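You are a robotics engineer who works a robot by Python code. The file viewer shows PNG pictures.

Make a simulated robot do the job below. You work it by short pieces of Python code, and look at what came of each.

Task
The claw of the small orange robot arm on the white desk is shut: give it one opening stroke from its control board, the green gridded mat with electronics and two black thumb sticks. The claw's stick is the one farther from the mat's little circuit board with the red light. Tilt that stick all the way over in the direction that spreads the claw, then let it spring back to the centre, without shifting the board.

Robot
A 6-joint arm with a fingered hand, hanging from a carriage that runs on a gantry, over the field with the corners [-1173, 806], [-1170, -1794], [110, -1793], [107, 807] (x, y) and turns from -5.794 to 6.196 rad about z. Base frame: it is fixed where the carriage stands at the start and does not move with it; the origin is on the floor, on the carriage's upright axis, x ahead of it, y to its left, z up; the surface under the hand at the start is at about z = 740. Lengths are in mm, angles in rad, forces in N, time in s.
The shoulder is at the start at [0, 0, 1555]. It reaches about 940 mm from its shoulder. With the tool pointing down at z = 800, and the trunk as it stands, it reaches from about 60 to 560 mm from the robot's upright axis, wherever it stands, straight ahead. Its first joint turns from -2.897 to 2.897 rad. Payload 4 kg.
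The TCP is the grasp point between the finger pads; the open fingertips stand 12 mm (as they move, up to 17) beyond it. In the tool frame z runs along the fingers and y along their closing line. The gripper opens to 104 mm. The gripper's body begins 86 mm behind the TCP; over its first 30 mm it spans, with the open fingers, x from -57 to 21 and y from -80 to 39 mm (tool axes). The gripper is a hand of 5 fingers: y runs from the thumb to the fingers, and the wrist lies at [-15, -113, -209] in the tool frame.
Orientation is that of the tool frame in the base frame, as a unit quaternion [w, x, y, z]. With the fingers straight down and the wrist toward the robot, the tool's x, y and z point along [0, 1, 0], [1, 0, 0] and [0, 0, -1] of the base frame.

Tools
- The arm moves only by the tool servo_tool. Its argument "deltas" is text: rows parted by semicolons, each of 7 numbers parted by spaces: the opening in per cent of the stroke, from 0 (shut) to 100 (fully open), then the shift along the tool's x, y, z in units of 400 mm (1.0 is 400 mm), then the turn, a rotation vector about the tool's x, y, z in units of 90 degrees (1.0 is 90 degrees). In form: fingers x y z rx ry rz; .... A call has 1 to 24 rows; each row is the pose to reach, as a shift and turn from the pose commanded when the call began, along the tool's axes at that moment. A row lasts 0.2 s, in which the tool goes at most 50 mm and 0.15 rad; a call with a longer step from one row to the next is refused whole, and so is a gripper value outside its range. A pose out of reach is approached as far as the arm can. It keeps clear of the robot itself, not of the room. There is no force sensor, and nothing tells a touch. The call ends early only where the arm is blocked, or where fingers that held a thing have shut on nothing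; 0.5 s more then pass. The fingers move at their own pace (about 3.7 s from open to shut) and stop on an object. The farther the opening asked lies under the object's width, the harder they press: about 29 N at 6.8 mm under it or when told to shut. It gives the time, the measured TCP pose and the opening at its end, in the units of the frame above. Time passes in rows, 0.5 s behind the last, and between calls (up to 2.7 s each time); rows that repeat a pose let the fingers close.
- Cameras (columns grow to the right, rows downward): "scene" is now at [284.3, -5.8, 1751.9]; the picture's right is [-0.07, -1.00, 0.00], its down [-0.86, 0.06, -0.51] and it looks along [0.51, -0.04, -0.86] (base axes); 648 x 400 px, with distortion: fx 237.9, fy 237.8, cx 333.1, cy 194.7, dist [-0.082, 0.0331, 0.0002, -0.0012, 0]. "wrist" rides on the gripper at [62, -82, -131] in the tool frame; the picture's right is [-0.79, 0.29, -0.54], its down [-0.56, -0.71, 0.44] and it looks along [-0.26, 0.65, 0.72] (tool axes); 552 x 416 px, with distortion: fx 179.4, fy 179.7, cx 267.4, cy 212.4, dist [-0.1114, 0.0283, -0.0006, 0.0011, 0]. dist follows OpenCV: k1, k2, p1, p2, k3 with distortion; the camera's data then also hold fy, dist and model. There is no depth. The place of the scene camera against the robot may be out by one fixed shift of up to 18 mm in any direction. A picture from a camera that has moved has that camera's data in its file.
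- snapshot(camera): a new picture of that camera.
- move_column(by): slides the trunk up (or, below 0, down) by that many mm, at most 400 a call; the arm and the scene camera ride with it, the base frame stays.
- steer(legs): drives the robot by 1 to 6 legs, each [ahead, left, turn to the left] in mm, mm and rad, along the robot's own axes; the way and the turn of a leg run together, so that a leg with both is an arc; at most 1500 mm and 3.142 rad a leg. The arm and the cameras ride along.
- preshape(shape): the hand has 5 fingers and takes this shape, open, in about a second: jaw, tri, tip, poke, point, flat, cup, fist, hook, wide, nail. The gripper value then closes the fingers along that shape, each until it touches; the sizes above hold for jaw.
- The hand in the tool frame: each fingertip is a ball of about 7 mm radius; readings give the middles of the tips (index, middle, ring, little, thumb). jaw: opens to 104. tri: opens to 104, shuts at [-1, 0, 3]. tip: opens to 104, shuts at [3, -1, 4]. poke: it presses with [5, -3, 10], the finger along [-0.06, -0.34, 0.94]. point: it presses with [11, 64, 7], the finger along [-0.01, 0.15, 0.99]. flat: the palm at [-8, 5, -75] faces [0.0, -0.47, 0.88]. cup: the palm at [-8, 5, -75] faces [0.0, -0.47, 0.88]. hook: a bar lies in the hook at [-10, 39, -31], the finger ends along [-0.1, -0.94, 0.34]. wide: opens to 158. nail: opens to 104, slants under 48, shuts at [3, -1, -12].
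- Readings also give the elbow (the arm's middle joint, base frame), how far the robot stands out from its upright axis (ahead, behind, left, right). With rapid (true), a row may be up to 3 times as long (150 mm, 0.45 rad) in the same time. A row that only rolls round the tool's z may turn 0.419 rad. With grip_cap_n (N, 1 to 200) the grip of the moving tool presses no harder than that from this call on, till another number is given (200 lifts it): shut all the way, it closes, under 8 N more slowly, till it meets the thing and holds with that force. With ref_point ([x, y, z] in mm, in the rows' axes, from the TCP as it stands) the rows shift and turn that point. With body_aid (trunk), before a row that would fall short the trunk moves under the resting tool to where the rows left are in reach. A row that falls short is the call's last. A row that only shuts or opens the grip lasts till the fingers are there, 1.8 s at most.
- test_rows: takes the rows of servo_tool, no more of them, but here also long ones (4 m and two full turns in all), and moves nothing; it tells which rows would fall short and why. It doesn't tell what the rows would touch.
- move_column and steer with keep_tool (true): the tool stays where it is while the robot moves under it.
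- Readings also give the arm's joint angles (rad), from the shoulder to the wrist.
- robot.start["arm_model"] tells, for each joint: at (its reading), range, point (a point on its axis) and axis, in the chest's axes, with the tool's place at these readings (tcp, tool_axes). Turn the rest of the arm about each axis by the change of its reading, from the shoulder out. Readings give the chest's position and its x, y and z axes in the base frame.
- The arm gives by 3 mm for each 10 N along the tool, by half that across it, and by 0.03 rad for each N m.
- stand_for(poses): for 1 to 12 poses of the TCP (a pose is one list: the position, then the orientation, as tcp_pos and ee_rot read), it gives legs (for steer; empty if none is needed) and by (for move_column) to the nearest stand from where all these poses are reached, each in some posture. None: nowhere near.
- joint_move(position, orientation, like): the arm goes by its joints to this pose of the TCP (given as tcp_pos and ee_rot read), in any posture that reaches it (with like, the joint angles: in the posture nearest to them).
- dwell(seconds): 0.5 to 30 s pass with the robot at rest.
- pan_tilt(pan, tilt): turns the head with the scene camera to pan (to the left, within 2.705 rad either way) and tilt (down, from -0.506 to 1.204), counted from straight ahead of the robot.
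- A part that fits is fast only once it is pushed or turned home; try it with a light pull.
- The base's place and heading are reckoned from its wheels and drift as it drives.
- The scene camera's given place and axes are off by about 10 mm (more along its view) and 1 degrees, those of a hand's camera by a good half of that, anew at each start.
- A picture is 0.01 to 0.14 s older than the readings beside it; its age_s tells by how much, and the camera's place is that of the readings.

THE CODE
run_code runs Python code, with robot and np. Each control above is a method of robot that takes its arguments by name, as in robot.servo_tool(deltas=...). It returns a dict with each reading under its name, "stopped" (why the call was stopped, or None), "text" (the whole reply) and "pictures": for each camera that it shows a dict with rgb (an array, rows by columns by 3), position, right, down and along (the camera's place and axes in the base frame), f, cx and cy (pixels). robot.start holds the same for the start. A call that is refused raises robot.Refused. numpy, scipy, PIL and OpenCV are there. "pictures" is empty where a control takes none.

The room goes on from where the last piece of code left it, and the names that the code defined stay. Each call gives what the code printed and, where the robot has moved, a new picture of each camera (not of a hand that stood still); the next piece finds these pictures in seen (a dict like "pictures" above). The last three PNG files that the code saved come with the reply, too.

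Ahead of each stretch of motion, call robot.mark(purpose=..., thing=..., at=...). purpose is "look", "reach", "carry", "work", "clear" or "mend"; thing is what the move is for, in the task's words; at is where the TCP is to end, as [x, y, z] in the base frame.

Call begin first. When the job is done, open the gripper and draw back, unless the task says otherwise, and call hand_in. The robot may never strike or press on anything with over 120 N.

Request:
begin()

```text
The code runs in /workdir/runs/start0.
time_s: 0.0
tcp_pos: [392.0, -295.0, 1032.1]
ee_rot: [0.001, 0.707, 0.707, 0.0]
grip_width: 103.6
shape: jaw
fingertips: [[11.1, 58.4, 2.5], [-10.3, 58.6, 4.3], [-31.6, 58.6, -0.1], [-54.7, 54.4, -17.5], [0.1, -58.5, 2.6]]
joint angles: [1.021, 0.309, 0.0, 1.534, -1.4, -1.023, 0.454]
elbow: [77.1, -128.3, 1206.6]
trunk travel left (down, up): [-505.0, 93.0]
robot x, y, heading: [-1.4, 0.5, -0.004]
stands out: [469.0, 97.0, 97.0, 396.0]
chest position: [-0.2, 0.2, 1554.3]
chest axes: [[1.0, 0.0, 0.0], [0.0, 1.0, 0.0], [0.0, 0.0, 1.0]]
head pan, tilt: [-0.07, 1.033]
at 0 s; pictures: scene, wrist
```

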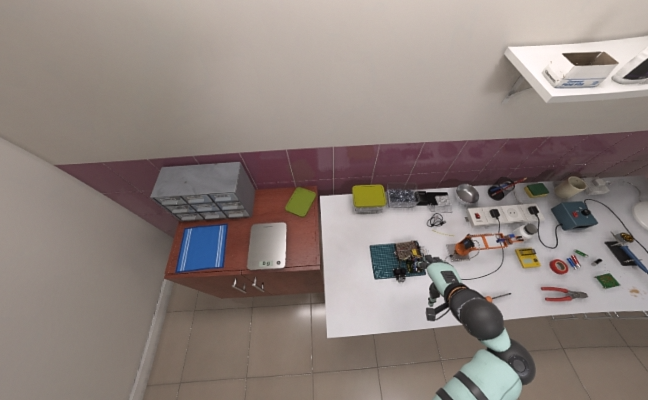

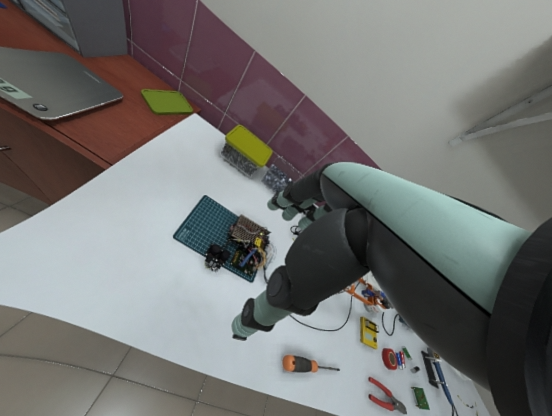

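```python
import cv2, json
from PIL import Image
s=robot.start
print({k:v for k,v in s.items() if k not in('pictures','text')})
P=s['pictures']
for k,p in P.items():
    print(k,{a:b for a,b in p.items() if a!='rgb'})
def crop(p,box,sc,name):
    im=Image.fromarray(np.asarray(p['rgb']).astype(np.uint8)).crop(box)
    im=im.resize((im.width*sc,im.height*sc),Image.BICUBIC); im.save(name)
crop(P['scene'],(350,190,560,310),6,'a.png')
crop(P['wrist'],(160,180,300,300),8,'b.png')
```

```text
{'stopped': None, 'time_s': 0.0, 'tcp_pos': [392.0, -295.0, 1032.1], 'ee_rot': [0.001, 0.707, 0.707, 0.0], 'grip_width': 103.6, 'shape': 'jaw', 'fingertips': [[11.1, 58.4, 2.5], [-10.3, 58.6, 4.3], [-31.6, 58.6, -0.1], [-54.7, 54.4, -17.5], [0.1, -58.5, 2.6]], 'joint angles': [1.021, 0.309, 0.0, 1.534, -1.4, -1.023, 0.454], 'elbow': [77.1, -128.3, 1206.6], 'trunk travel left (down, up)': [-505.0, 93.0], 'robot x, y, heading': [-1.4, 0.5, -0.004], 'stands out': [469.0, 97.0, 97.0, 396.0], 'chest position': [-0.2, 0.2, 1554.3], 'chest axes': [[1.0, 0.0, 0.0], [0.0, 1.0, 0.0], [0.0, 0.0, 1.0]], 'head pan, tilt': [-0.07, 1.033], 'arm_model': {'at': [1.02172, 0.30875, 0.0, 1.53345, -1.3994, -1.02364, 0.45361], 'range': [[-2.86234, 2.86234], [-1.15192, 2.16421], [0.0, 0.0], [0.03491, 2.56563], [-1.46608, 1.46608], [-2.00713, 2.00713], [-3.00197, 3.00197]], 'point': [[0.0, 0.0, 102.8], [0.0, 0.0, 0.0], [17.9, -29.2, -107.4], [78.3, -127.9, -346.7], [207.2, -338.6, -316.9], [279.6, -309.4, -313.4], [321.7, -309.4, -369.3]], 'axis': [[0.0, 0.0, -1.0], [-0.853, -0.5219, 0.0], [0.0, 0.0, 0.0], [-0.853, -0.5219, 0.0], [0.1399, -0.2287, -0.9634], [0.3499, -0.8988, 0.2641], [0.6014, -0.0007, -0.7989]], 'slides': [False, False, False, False, False, False, False], 'tcp': [392.9, -294.5, -522.6], 'tool_axes':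 [[0.0003, 1.0, -0.0006], [1.0, -0.0003, -0.0005], [-0.0005, -0.0006, -1.0]]}}
scene {'position': array([ 284.3,   -5.8, 1751.9]), 'right': array([-0.0689, -0.9976,  0.    ]), 'down': array([-0.857 ,  0.0592, -0.5119]), 'along': array([ 0.5107, -0.0353, -0.859 ]), 'f': 237.9, 'cx': 333.1, 'cy': 194.7, 'fy': 237.8, 'dist': array([-0.082 ,  0.0331,  0.0002, -0.0012,  0.    ]), 'model': 'radial', 'age_s': 0.024}
wrist {'position': array([ 311.4, -232.3, 1162.4]), 'right': array([ 0.2877, -0.7901,  0.5413]), 'down': array([-0.7064, -0.5567, -0.437 ]), 'along': array([ 0.6467, -0.2566, -0.7183]), 'f': 179.4, 'cx': 267.4, 'cy': 212.4, 'fy': 179.7, 'dist': array([-0.1114,  0.0283, -0.0006,  0.0011,  0.    ]), 'model': 'radial', 'age_s': 0.039}
at 0 s; pictures: a.png, b.png
```

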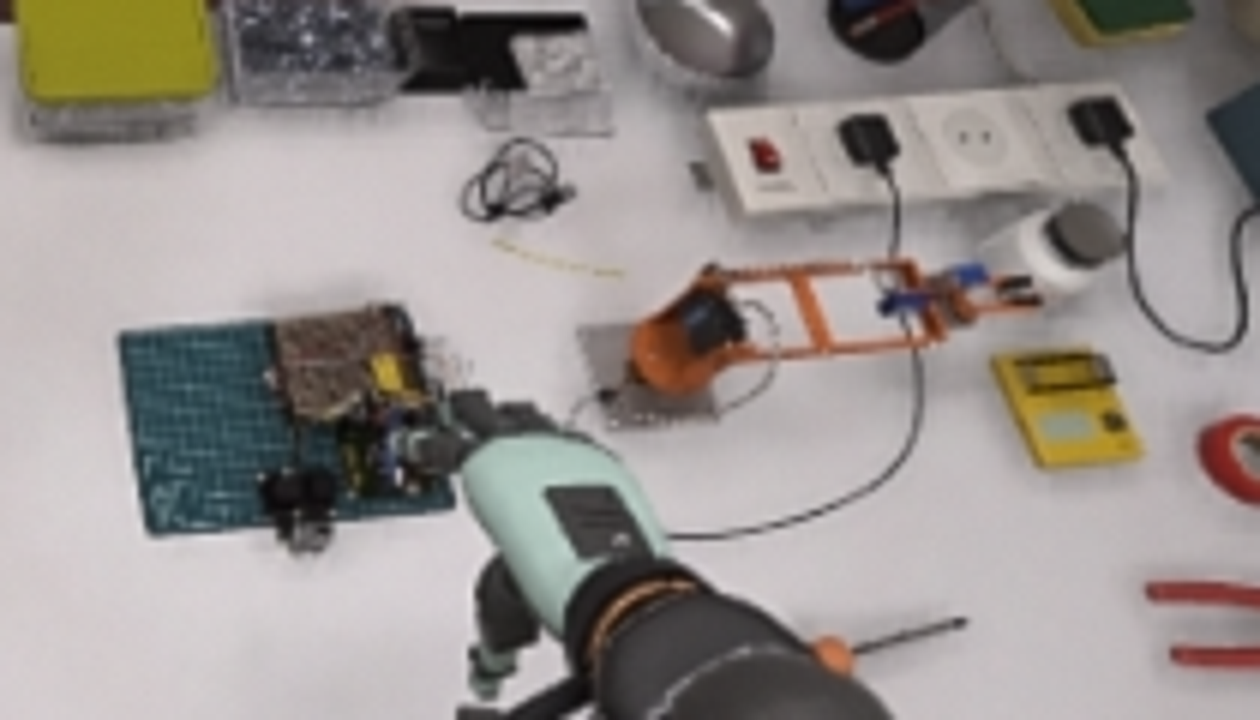

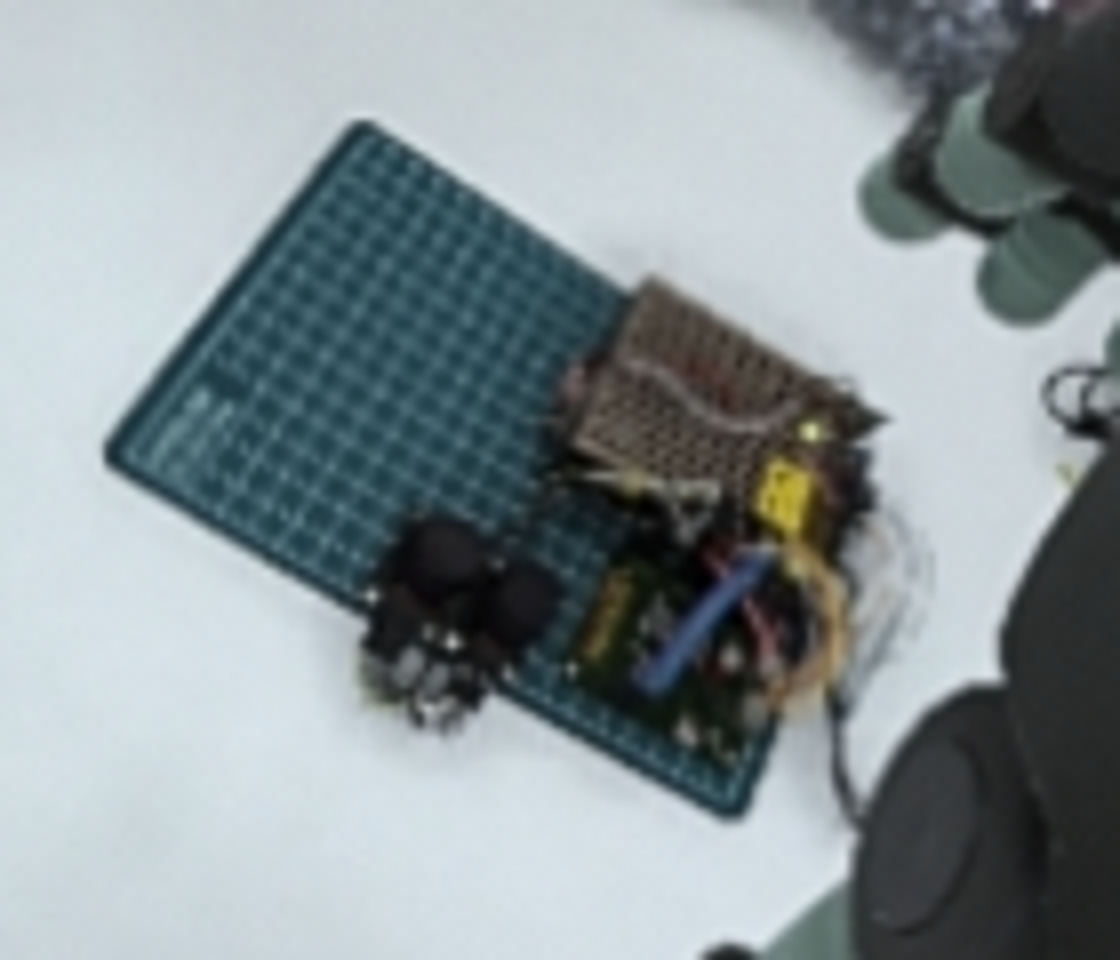

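```python
from scipy.spatial.transform import Rotation as Rot
def K(p): return np.array([[p['f'],0,p['cx']],[0,p.get('fy',p['f']),p['cy']],[0,0,1.]])
def Rc(p): return np.array([p['right'],p['down'],p['along']]).T
def ray(p,uv):
    n=cv2.undistortPointsIter(np.array([[uv]],float),K(p),np.array(p['dist']),None,None,(3,100,1e-9))[0,0]
    d=Rc(p)@np.array([n[0],n[1],1]); return np.array(p['position']),d/np.linalg.norm(d)
def onz(p,uv,z):
    o,d=ray(p,uv); return o+d*(z-o[2])/d[2]
def proj(p,X):
    X=np.atleast_2d(np.array(X,float)); Y=(X-p['position'])@Rc(p)
    return cv2.projectPoints(Y,np.zeros(3),np.zeros(3),K(p),np.array(p['dist']))[0][:,0]
def tri(*obs):
    A=np.zeros((3,3));b=np.zeros(3);rs=[]
    for p,uv in obs:
        o,d=ray(p,uv);M=np.eye(3)-np.outer(d,d);A+=M;b+=M@o;rs.append((o,M))
    X=np.linalg.solve(A,b);return X.round(1),[round(float(np.linalg.norm(M@(X-o))),1) for o,M in rs]
S0,W0=P['scene'],P['wrist']
sa=lambda x,y:(350+x/6-.5,190+y/6-.5)
wb=lambda x,y:(160+x/8-.5,180+y/8-.5)
for n,a,b in [('FL',(120,333),(362,115)),('NL',(148,535),(100,458)),('NR',(455,508),(742,822)),('stL',(282,487),(443,555)),('stR',(318,485),(520,598)),('yellow',(388,372),(785,495))]:
    print(n,tri((S0,sa(*a)),(W0,wb(*b))),onz(S0,sa(*a),742).round(),onz(W0,wb(*b),742).round())
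print(onz(S0,sa(1030,295),850),onz(S0,sa(660,380),740))
def avg(cam,n=8):
    ps=[robot.snapshot(camera=cam)['pictures'][cam] for i in range(n)]
    p=dict(ps[-1]); p['rgb']=np.mean([np.asarray(q['rgb'],float) for q in ps],0); return p
Sa=avg('scene');Wa=avg('wrist')
crop(Sa,(360,230,440,290),14,'a.png')
crop(Wa,(195,205,280,290),12,'b.png')
crop(Wa,(335,265,405,325),14,'c.png')
```

```text
FL (array([ 619. , -191.5,  732.4]), [0.0, 0.0]) [ 616. -190.  742.] [ 612. -192.  742.]
NL (array([ 473.3, -191.8,  718.5]), [1.9, 1.9]) [ 471. -189.  742.] [ 463. -193.  742.]
NR (array([ 475.5, -423. ,  713.5]), [4.7, 4.7]) [ 471. -407.  742.] [ 465. -416.  742.]
stL (array([ 500.3, -294. ,  720.9]), [0.5, 0.5]) [ 496. -288.  742.] [ 492. -291.  742.]
stR (array([ 499.9, -321.2,  722.3]), [2.0, 2.0]) [ 495. -313.  742.] [ 492. -319.  742.]
yellow (array([ 567.7, -380.1,  755.2]), [3.0, 3.0]) [ 571. -382.  742.] [ 577. -388.  742.]
[ 555.5349892  -805.70815248  850.        ] [ 548.58465182 -585.12605819  740.        ]
at 0 s; pictures: a.png, b.png, c.png
```

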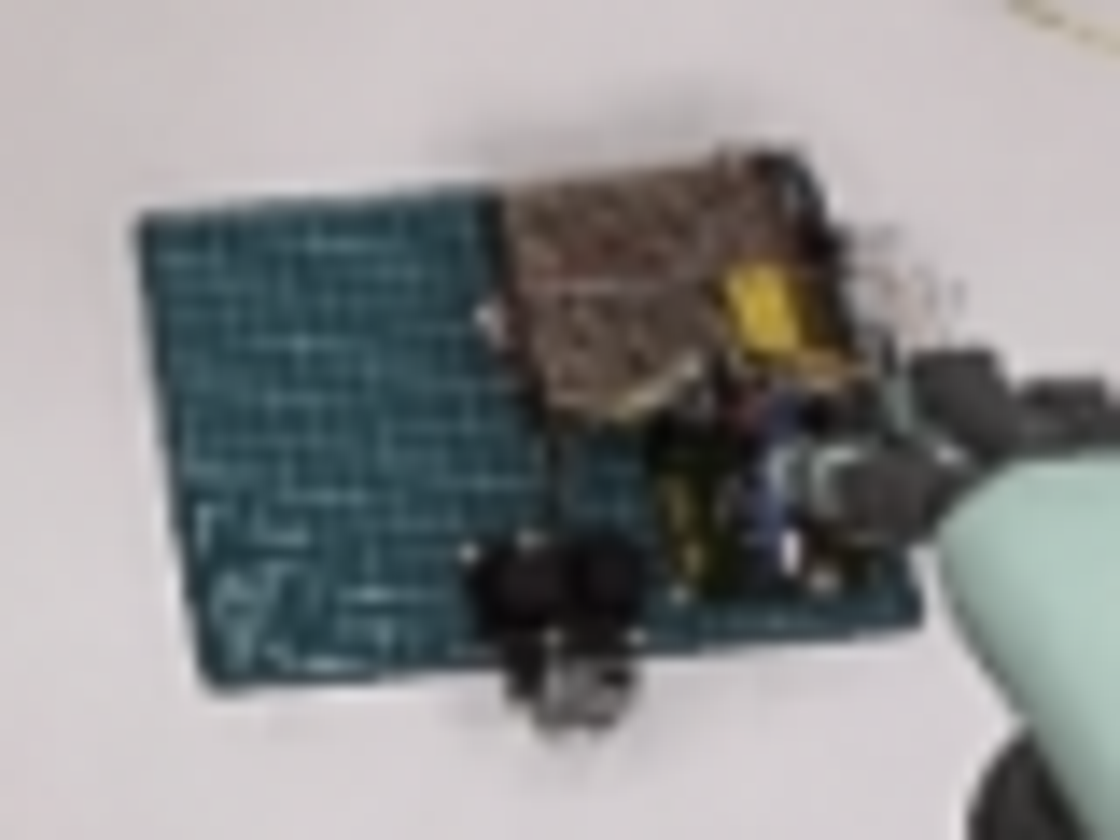

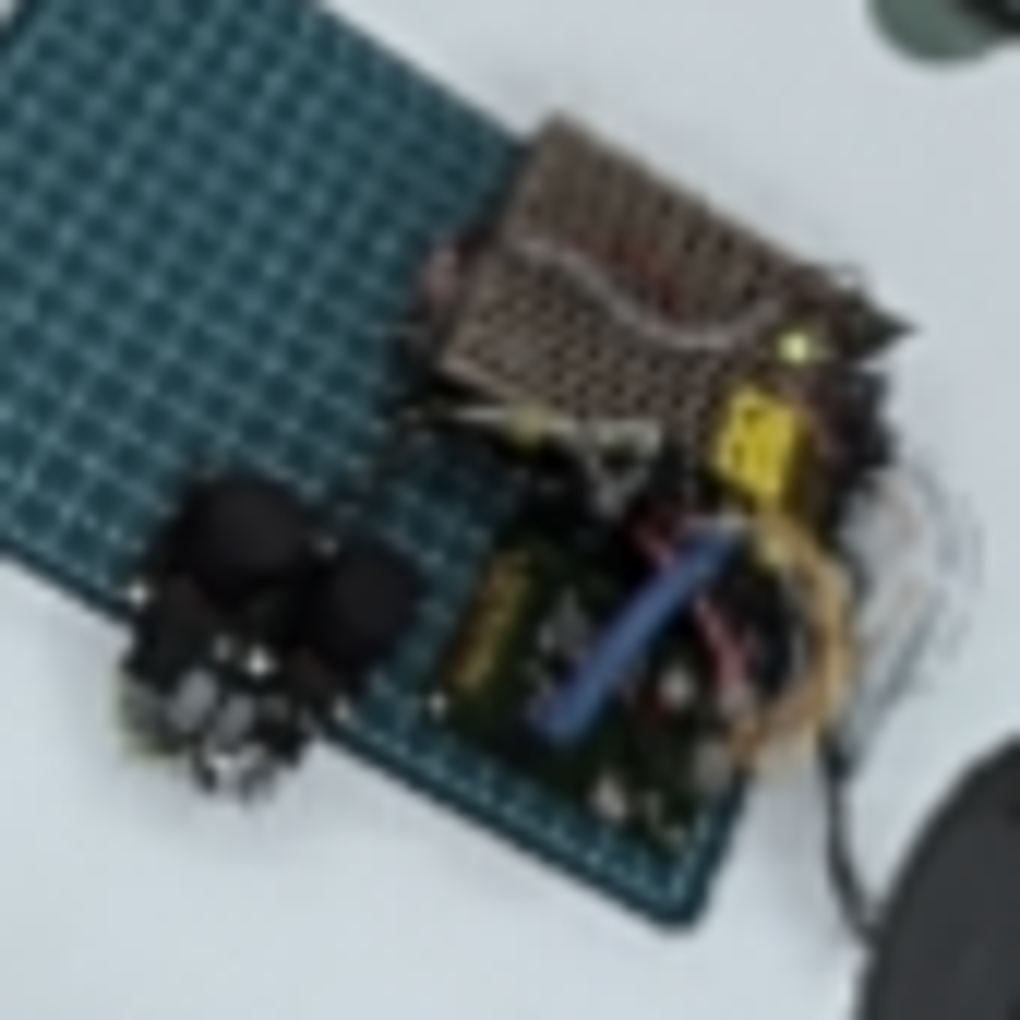

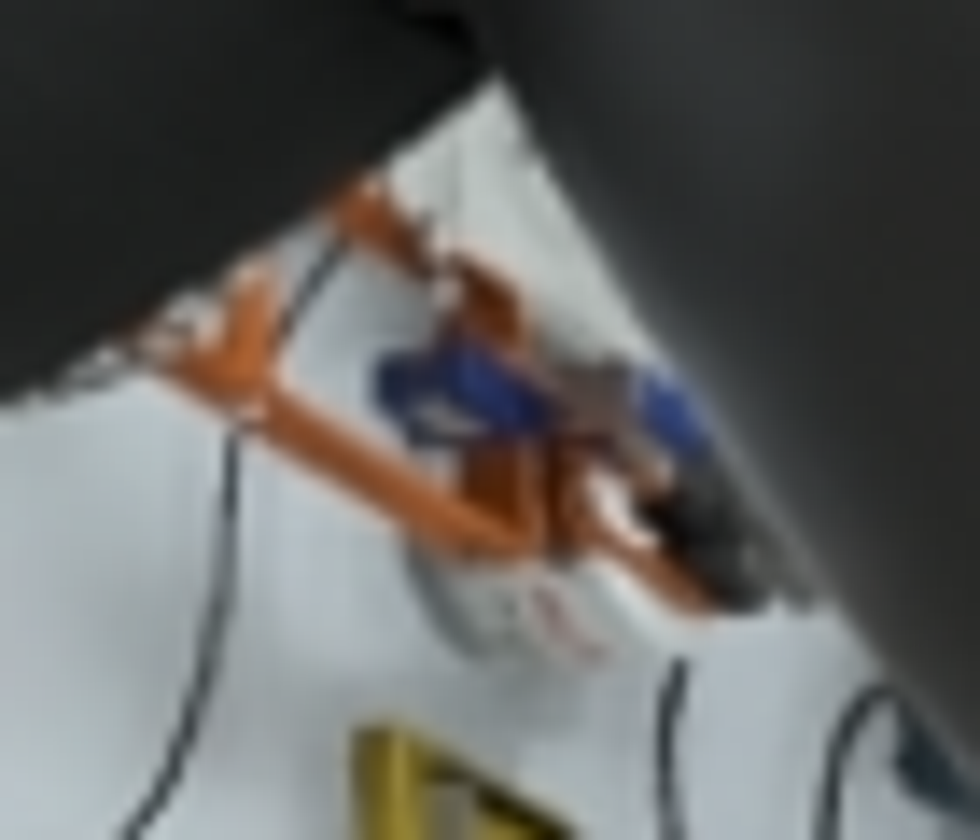

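```python
robot.mark(purpose="reach",thing="the claw's thumb stick",at=[392,-295,862])
r=robot.move_column(by=-170)
print(r['text'])
S1=avg('scene',6);W1=avg('wrist',6)
crop(W1,(0,0,552,416),2,'a.png')
c=proj(W1,[510,-330,750])[0].astype(int);print(c)
crop(W1,(c[0]-70,c[1]-70,c[0]+70,c[1]+70),8,'b.png')
crop(S1,(360,180,600,300),6,'c.png')
```

```text
time_s: 2.6
tcp_pos: [392.2, -294.9, 862.1]
ee_rot: [0.001, 0.707, 0.707, -0.001]
grip_width: 103.6
shape: jaw
fingertips: [[11.1, 58.4, 2.5], [-10.3, 58.6, 4.3], [-31.6, 58.6, -0.1], [-54.7, 54.4, -17.5], [0.1, -58.5, 2.6]]
joint angles: [1.023, 0.309, 0.0, 1.532, -1.4, -1.023, 0.454]
elbow: [79.9, -128.9, 1040.4]
trunk travel left (down, up): [-335.0, 263.0]
robot x, y, heading: [-1.4, 0.5, -0.004]
stands out: [469.0, 97.0, 97.0, 396.0]
chest position: [0.1, -0.2, 1385.8]
chest axes: [[1.0, 0.0, 0.0], [0.0, 1.0, 0.0], [0.0, 0.0, 1.0]]
head pan, tilt: [-0.07, 1.033]
[267 224]
at 3 s; pictures: scene, wrist, a.png, b.png, c.png
```

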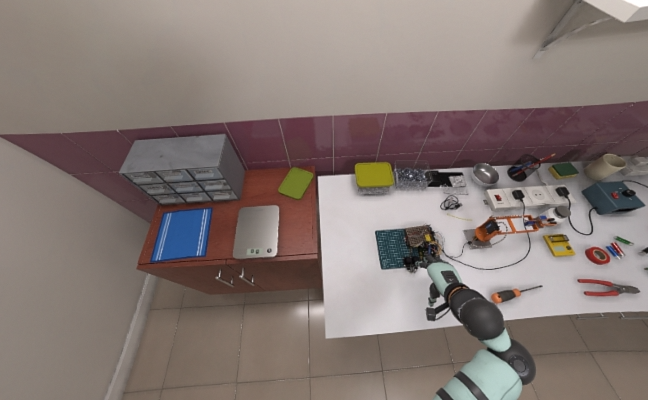

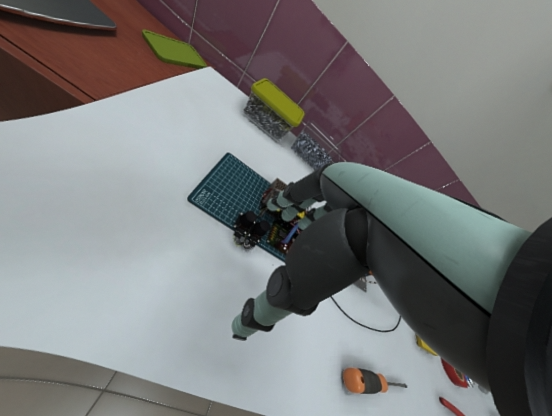

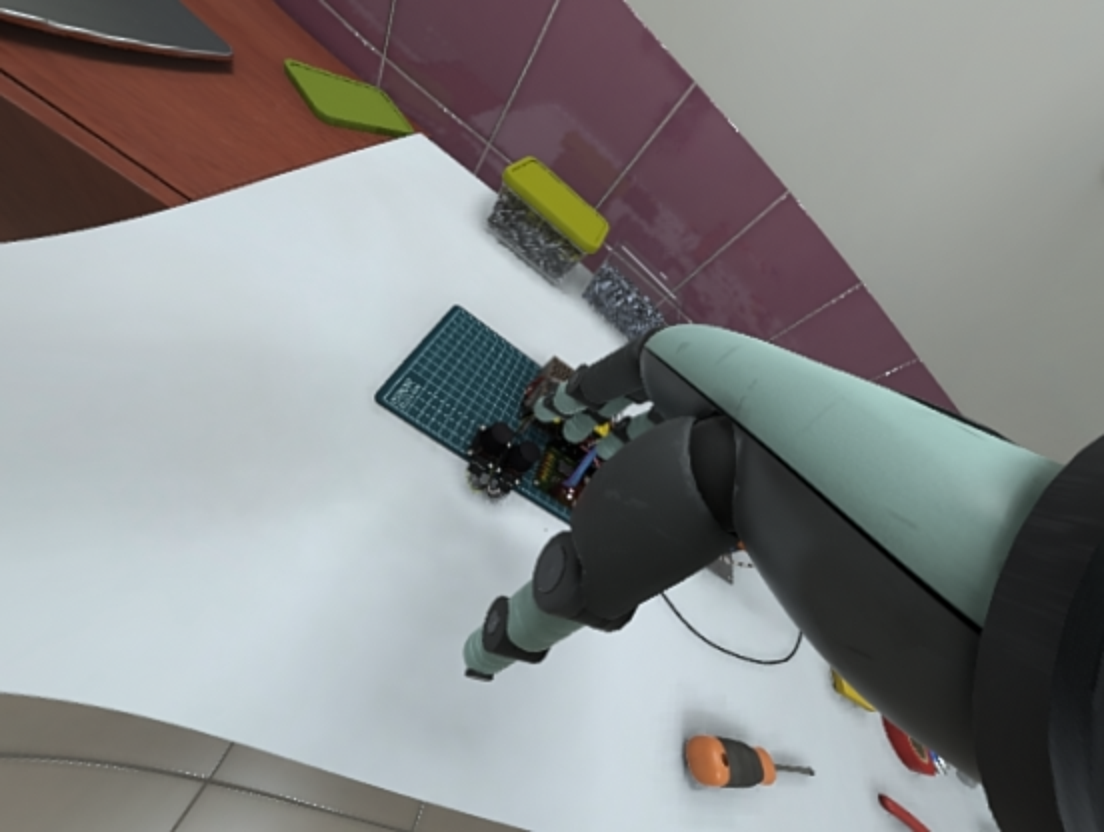

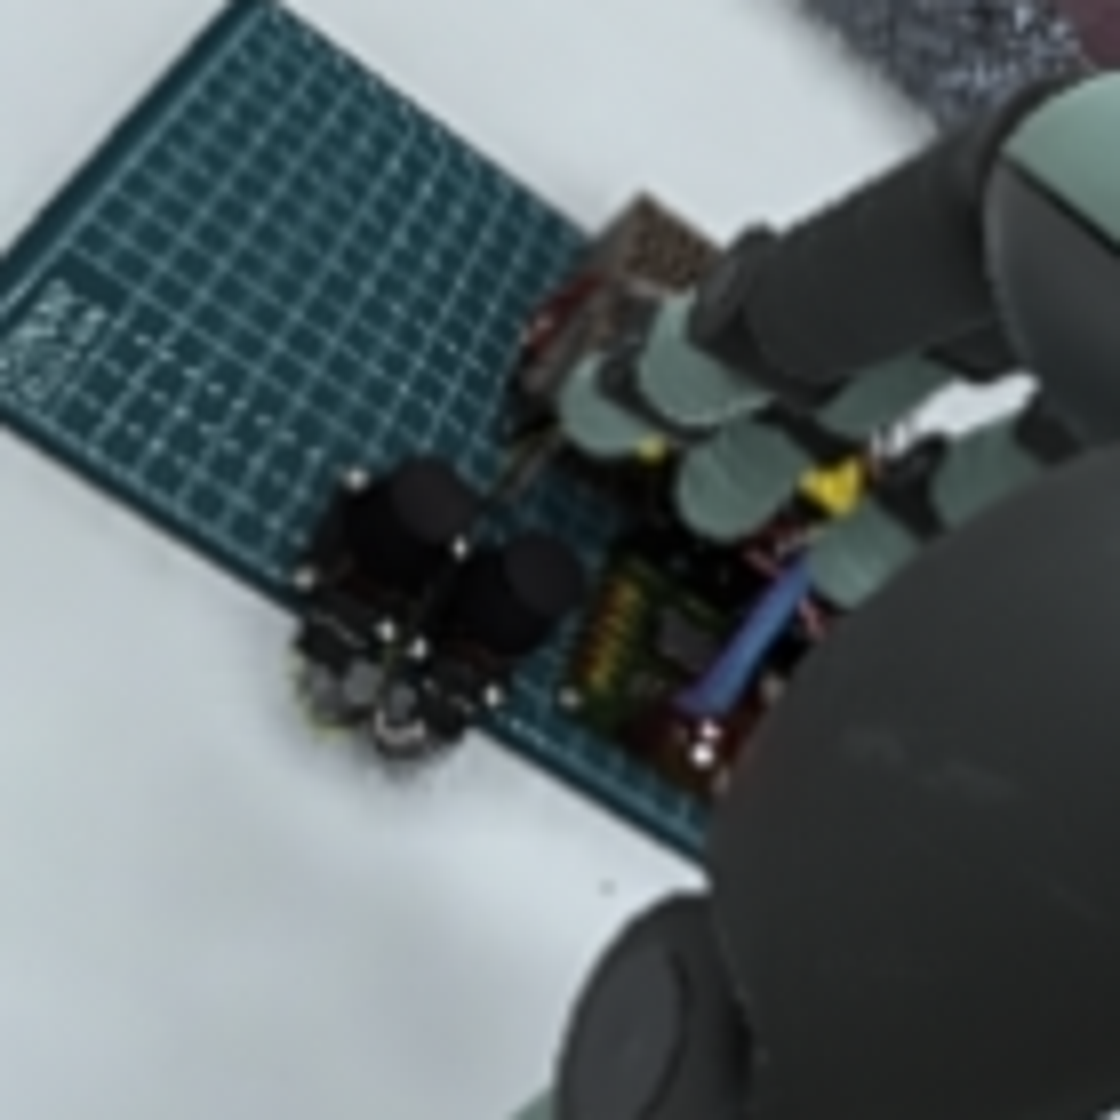

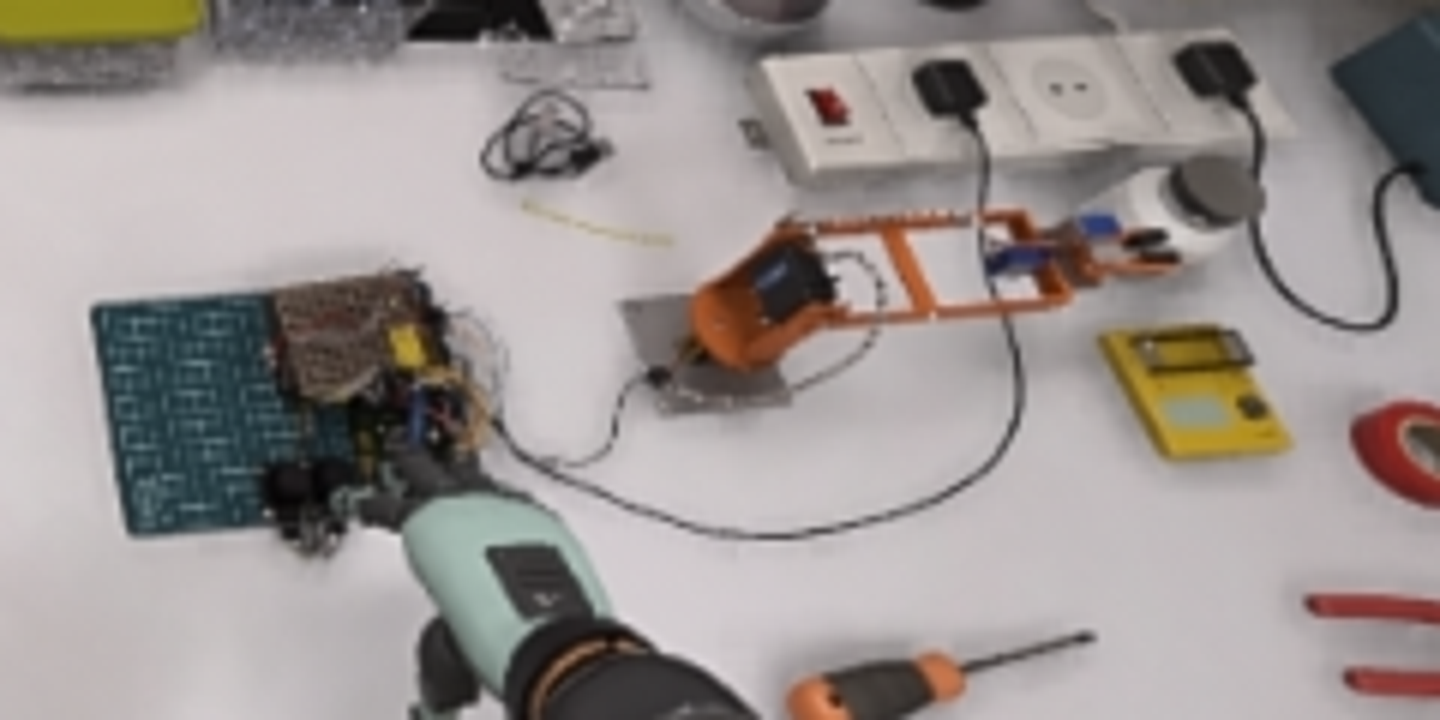

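```python
def cropg(p,box,sc,name,g=0.5,pts=None,top=255):
    a=np.asarray(p['rgb'],np.float32)[box[1]:box[3],box[0]:box[2]]
    a=cv2.resize(a,None,fx=sc,fy=sc,interpolation=cv2.INTER_CUBIC)
    a=(np.clip(a/top,0,1)**g*255).astype(np.uint8).copy()
    if pts is not None:
        for u,v in pts:
            cv2.circle(a,(int((u+.5-box[0])*sc),int((v+.5-box[1])*sc)),2,(255,0,0),-1)
    if name: Image.fromarray(a).save(name)
    return a
W1=avg('wrist',16)
cropg(W1,(225,200,280,255),18,'a.png',0.6,top=140)
cropg(Wa,(198,235,238,275),24,'b.png',0.6,top=140)
w1=lambda x,y:(197+x/8-.5,154+y/8-.5)
w0=lambda x,y:(195+x/12-.5,205+y/12-.5)
for n,a,b in [('L',(255,517),(430,497)),('R',(368,590),(543,570)),('s1',(137,595),(305,577)),('s2',(258,660),(418,647)),('s3',(340,715),(492,693)),('s4',(437,703),(570,697)),('s5',(328,548),(460,547))]:
    print(n,tri((Wa,w0(*a)),(W1,w1(*b))))
print(tri((Wa,wb(362,115)),(W1,(456/2-.5,304/2-.5))),tri((Wa,wb(100,458)),(W1,(373/2-.5,399/2-.5))))
```

```text
L (array([ 477.9, -286. ,  782.6]), [0.1, 0.1])
R (array([ 474.4, -310.3,  788.3]), [0.2, 0.2])
s1 (array([ 462.4, -276.6,  759.5]), [0.4, 0.4])
s2 (array([ 463.6, -303.1,  758.8]), [0.2, 0.2])
s3 (array([ 461.4, -320.8,  762.1]), [1.1, 1.1])
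s4 (array([ 475.9, -339.7,  755. ]), [0.5, 0.5])
s5 (array([ 493.1, -304.9,  754.1]), [1.3, 1.3])
(array([ 609.5, -192.6,  745.7]), [0.2, 0.2]) (array([ 460.1, -194. ,  750.3]), [0.2, 0.2])
at 3 s; pictures: a.png, b.png
```

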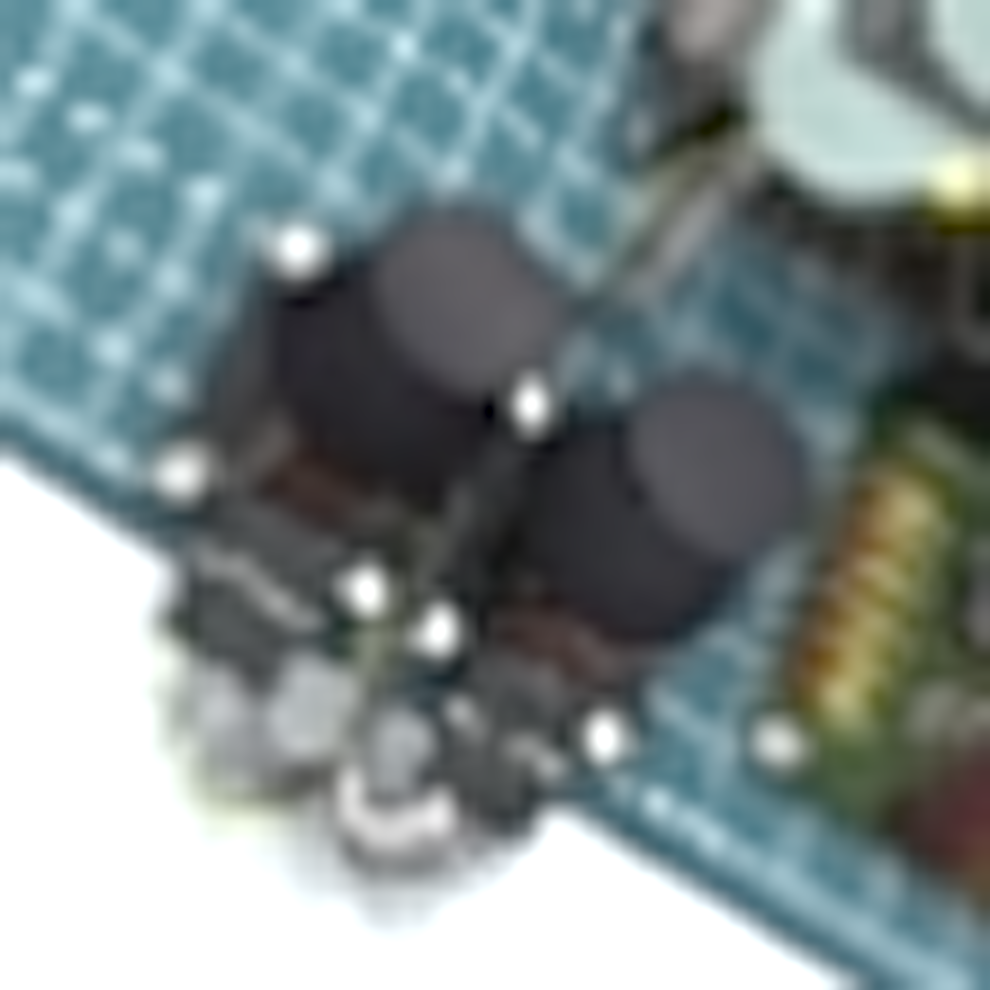

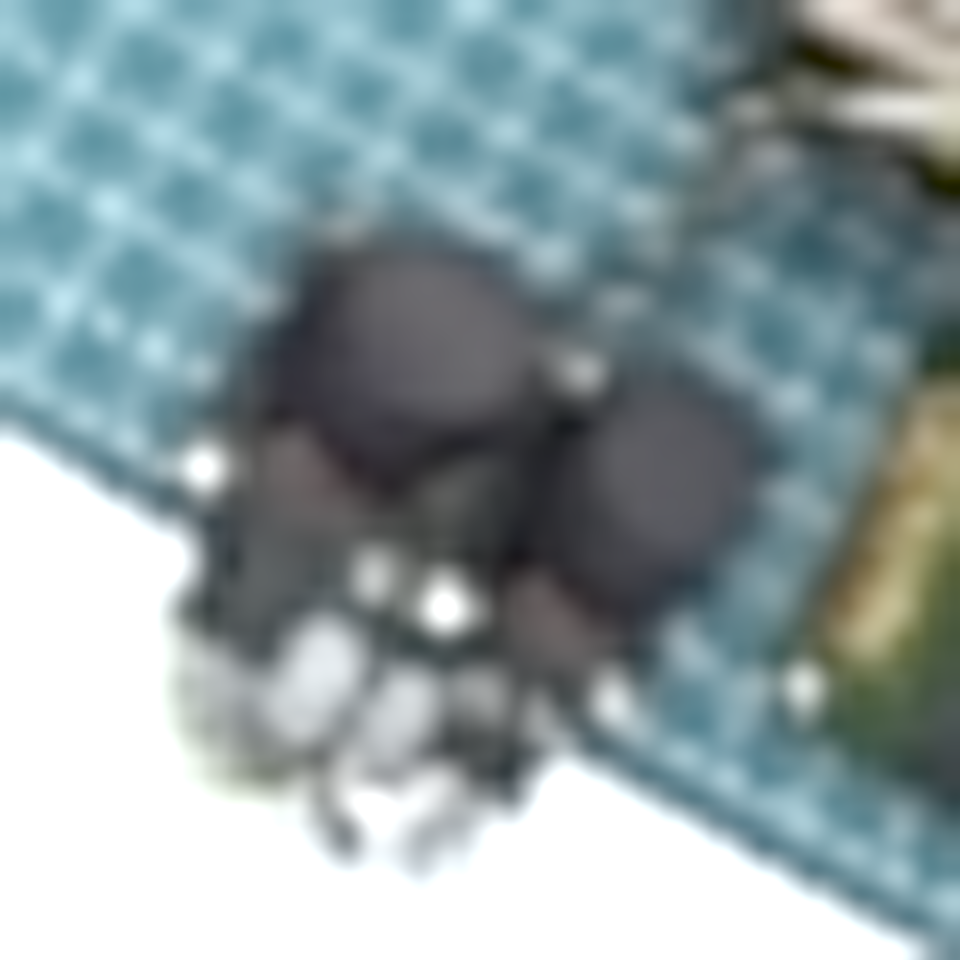

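```python
def Rq(q): return Rot.from_quat([q[1],q[2],q[3],q[0]]).as_matrix()
def tips(r): return np.array(r['tcp_pos'])+np.array(r['fingertips'])@Rq(r['ee_rot']).T
def ball(p,c,rad=7,n=40):
    d=np.array(c)-p['position'];d/=np.linalg.norm(d);a=np.cross(d,[0,0,1.]);a/=np.linalg.norm(a);b=np.cross(d,a)
    t=np.linspace(0,2*np.pi,n,endpoint=False)[:,None]
    return proj(p,c+rad*(np.cos(t)*a+np.sin(t)*b))
r1=r
pts=np.vstack([ball(W1,c) for c in tips(r)])
cropg(W1,(255,175,325,245),14,'a.png',0.8,pts)
cropg(W1,(215,295,275,355),14,'b.png',0.8,pts)
R0=np.array([[0,1,0],[1,0,0],[0,0,-1.]])
for tgt in ([480,-292,820],[500,-292,782],[480,-305,782],[460,-275,782]):
    d=R0.T@(np.array(tgt)-r['tcp_pos'])/400
    print(robot.test_rows(deltas="100 %f %f %f 0 0 0"%tuple(d))['text'])
print({k:v for k,v in W1.items() if k!='rgb'})
```

```text
every row is in reach
fingertips at the last pose, as now bent (base frame): [[539.0, -281.0, 817.0], [540.0, -302.0, 816.0], [540.0, -323.0, 820.0], [536.0, -347.0, 838.0], [422.0, -292.0, 818.0]]
every row is in reach
fingertips at the last pose, as now bent (base frame): [[559.0, -281.0, 779.0], [560.0, -302.0, 778.0], [560.0, -323.0, 782.0], [556.0, -347.0, 800.0], [442.0, -292.0, 780.0]]
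every row is in reach
fingertips at the last pose, as now bent (base frame): [[539.0, -294.0, 779.0], [540.0, -315.0, 778.0], [540.0, -336.0, 782.0], [536.0, -360.0, 800.0], [422.0, -305.0, 780.0]]
every row is in reach
fingertips at the last pose, as now bent (base frame): [[519.0, -264.0, 779.0], [520.0, -285.0, 778.0], [520.0, -306.0, 782.0], [516.0, -330.0, 800.0], [402.0, -275.0, 780.0]]
{'position': array([ 313.1, -234.2,  994.1]), 'right': array([ 0.2905, -0.7885,  0.5422]), 'down': array([-0.7051, -0.5595, -0.4358]), 'along': array([ 0.6469, -0.2557, -0.7185]), 'f': 179.4, 'cx': 267.4, 'cy': 212.4, 'fy': 179.7, 'dist': array([-0.1114,  0.0283, -0.0006,  0.0011,  0.    ]), 'model': 'radial', 'age_s': 0.027}
at 3 s; pictures: scene, wrist, a.png, b.png
```

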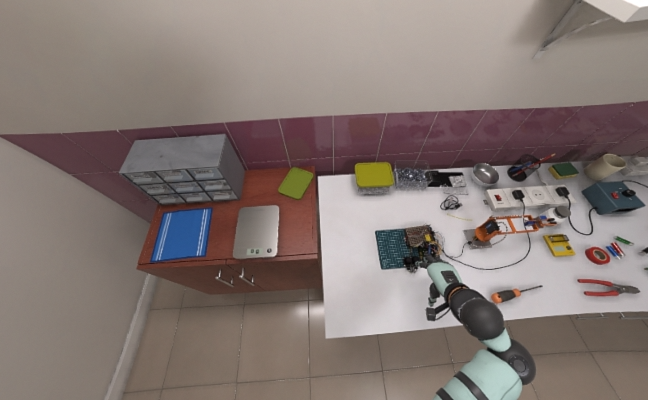

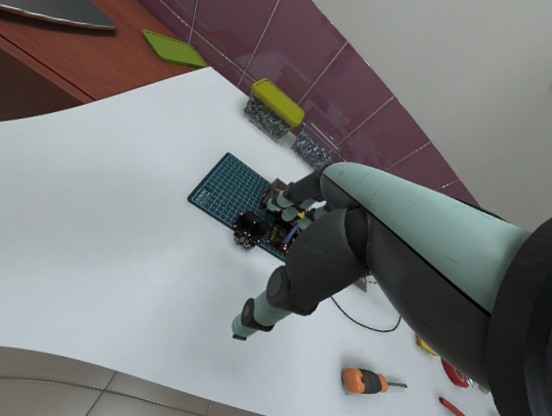

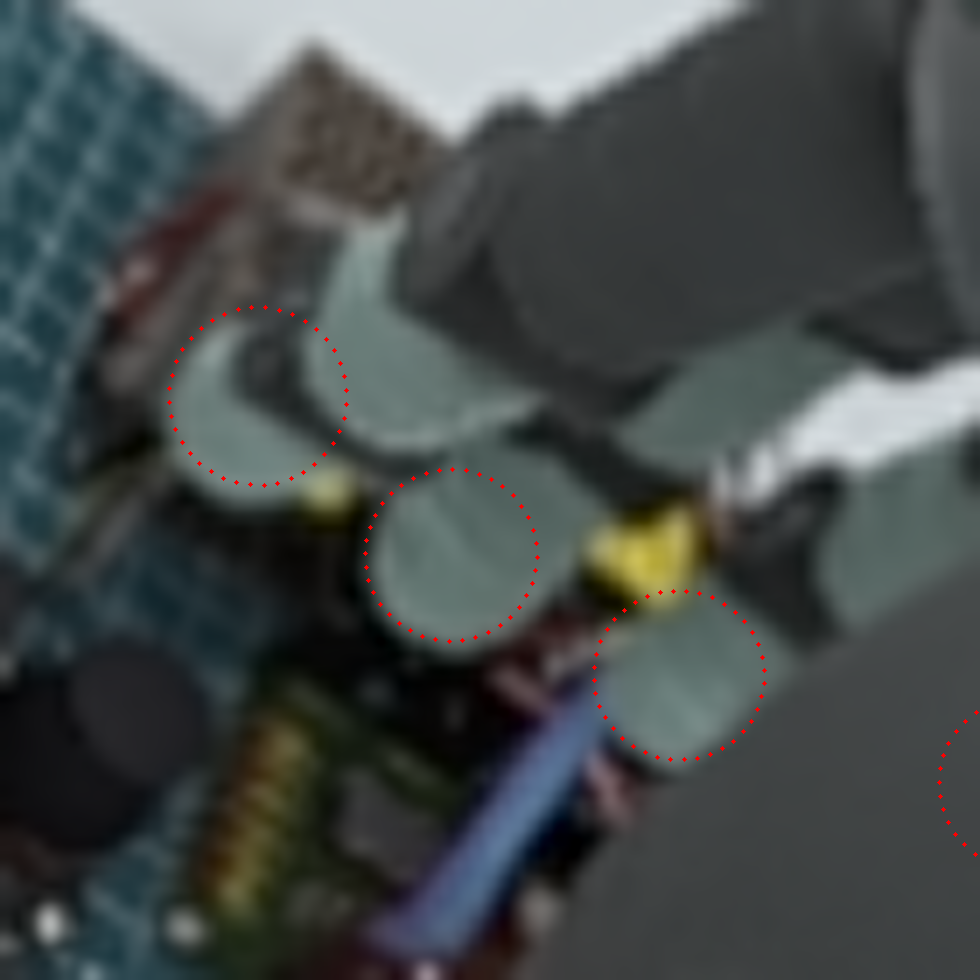

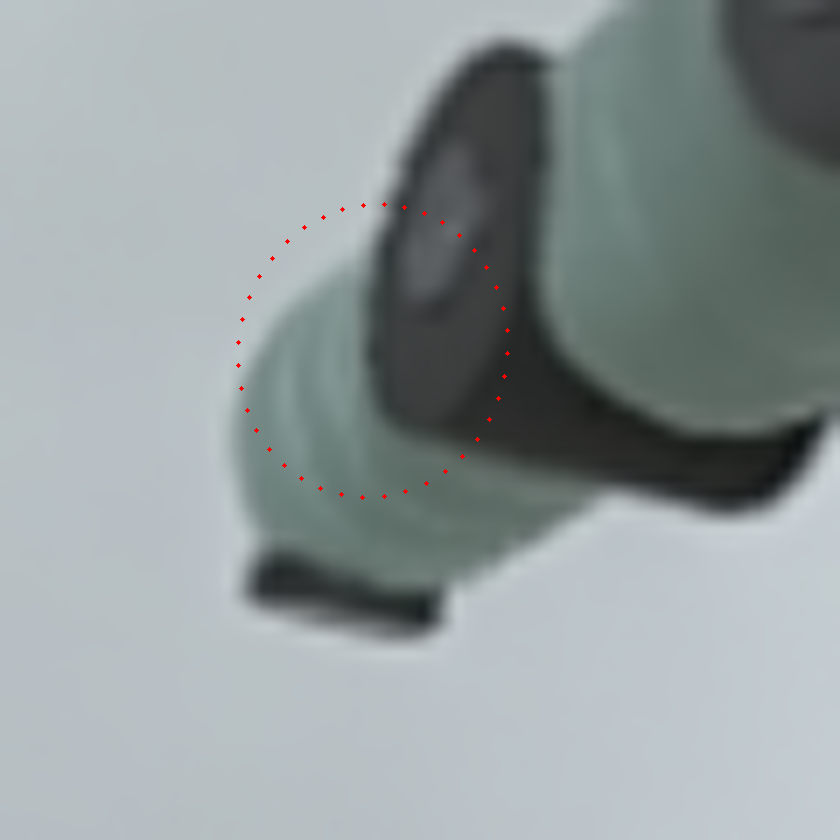

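```python
robot.mark(purpose="reach",thing="the claw's thumb stick",at=[479,-292,818])
r=robot.preshape(shape="poke")
print(r['text'])
r2=r; W2=avg('wrist',8)
cropg(W2,(200,180,340,320),7,'a.png',0.8,np.vstack([ball(W2,c) for c in tips(r)]))
print(tips(r))
```

```text
time_s: 4.2
tcp_pos: [392.0, -294.5, 861.8]
ee_rot: [0.001, 0.707, 0.707, -0.001]
grip_width: 0.0
shape: poke
fingertips: [[5.9, 5.0, 5.2], [-9.5, -3.9, -41.9], [-26.5, -7.2, -51.9], [-42.1, -9.9, -55.6], [11.9, -0.7, -36.2]]
joint angles: [1.023, 0.309, 0.0, 1.534, -1.398, -1.023, 0.452]
elbow: [75.3, -129.5, 1032.7]
trunk travel left (down, up): [-335.0, 263.0]
robot x, y, heading: [-1.4, 0.5, -0.004]
stands out: [438.0, 97.0, 97.0, 396.0]
chest position: [0.1, -0.2, 1385.8]
chest axes: [[1.0, 0.0, 0.0], [0.0, 1.0, 0.0], [0.0, 0.0, 1.0]]
head pan, tilt: [-0.07, 1.033]
[[ 397.         -288.61473362  856.5833306 ]
 [ 388.1        -303.88143323  903.72670641]
 [ 384.8        -320.85307672  913.77475683]
 [ 382.1        -336.44254756  917.51887206]
 [ 391.3        -282.49764329  897.96619186]]
at 4 s; pictures: scene, wrist, a.png
```

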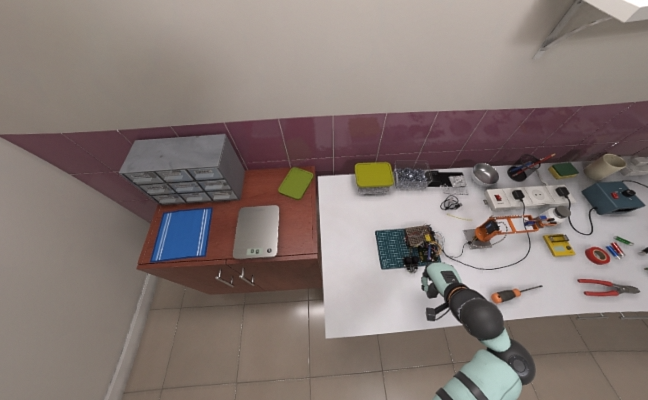

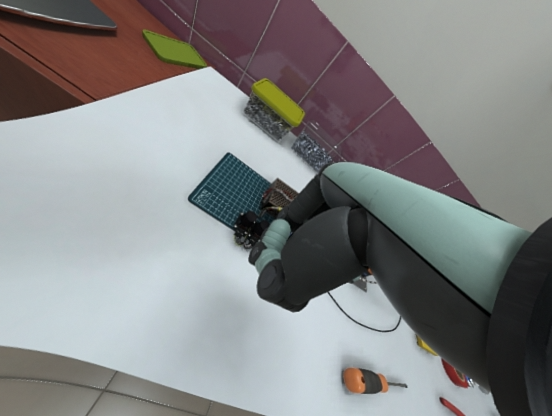

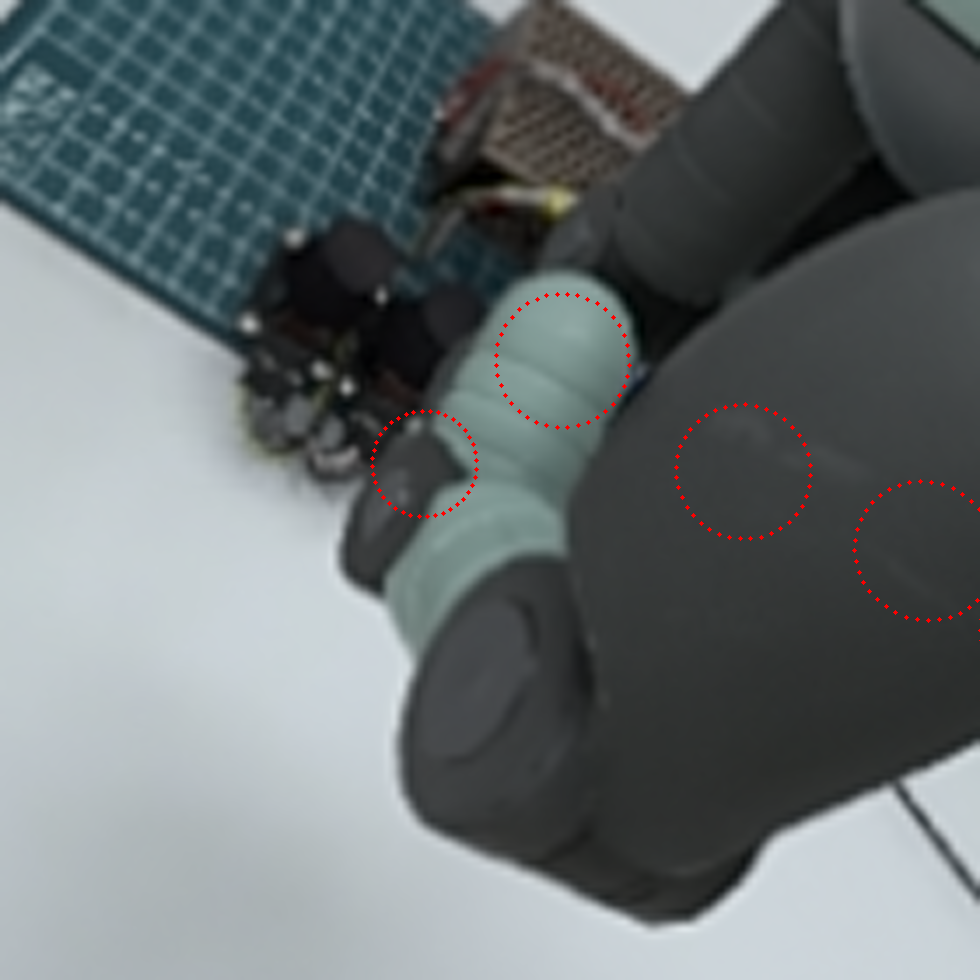

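```python
robot.mark(purpose="reach",thing="the claw's thumb stick",at=[408,-297,812])
r=robot.preshape(shape="point")
print(r['text'])
r3=r; W3=avg('wrist',8)
cropg(W3,(220,160,320,260),10,'a.png',0.8,np.vstack([ball(W3,c) for c in tips(r)]))
print(tips(r))
```

```text
time_s: 5.8
tcp_pos: [392.0, -294.5, 861.7]
ee_rot: [0.001, 0.707, 0.707, 0.0]
grip_width: 0.0
shape: point
fingertips: [[12.1, 64.6, -1.0], [-9.5, -8.8, -51.3], [-25.3, -11.5, -57.1], [-42.3, -11.0, -63.4], [20.4, 32.7, -26.3]]
joint angles: [1.021, 0.309, 0.0, 1.534, -1.398, -1.023, 0.452]
elbow: [75.3, -129.5, 1032.7]
trunk travel left (down, up): [-335.0, 263.0]
robot x, y, heading: [-1.4, 0.5, -0.004]
stands out: [466.0, 97.0, 97.0, 396.0]
chest position: [0.1, -0.2, 1385.8]
chest axes: [[1.0, 0.0, 0.0], [0.0, 1.0, 0.0], [0.0, 0.0, 1.0]]
head pan, tilt: [-0.07, 1.033]
[[ 456.59853306 -282.39853306  862.77425535]
 [ 383.12743926 -303.92743926  913.00088747]
 [ 380.41922249 -319.71922249  918.81940484]
 [ 380.9102941  -336.7102941   925.14414469]
 [ 424.6627883  -274.0627883   888.01734482]]
at 6 s; pictures: scene, wrist, a.png
```

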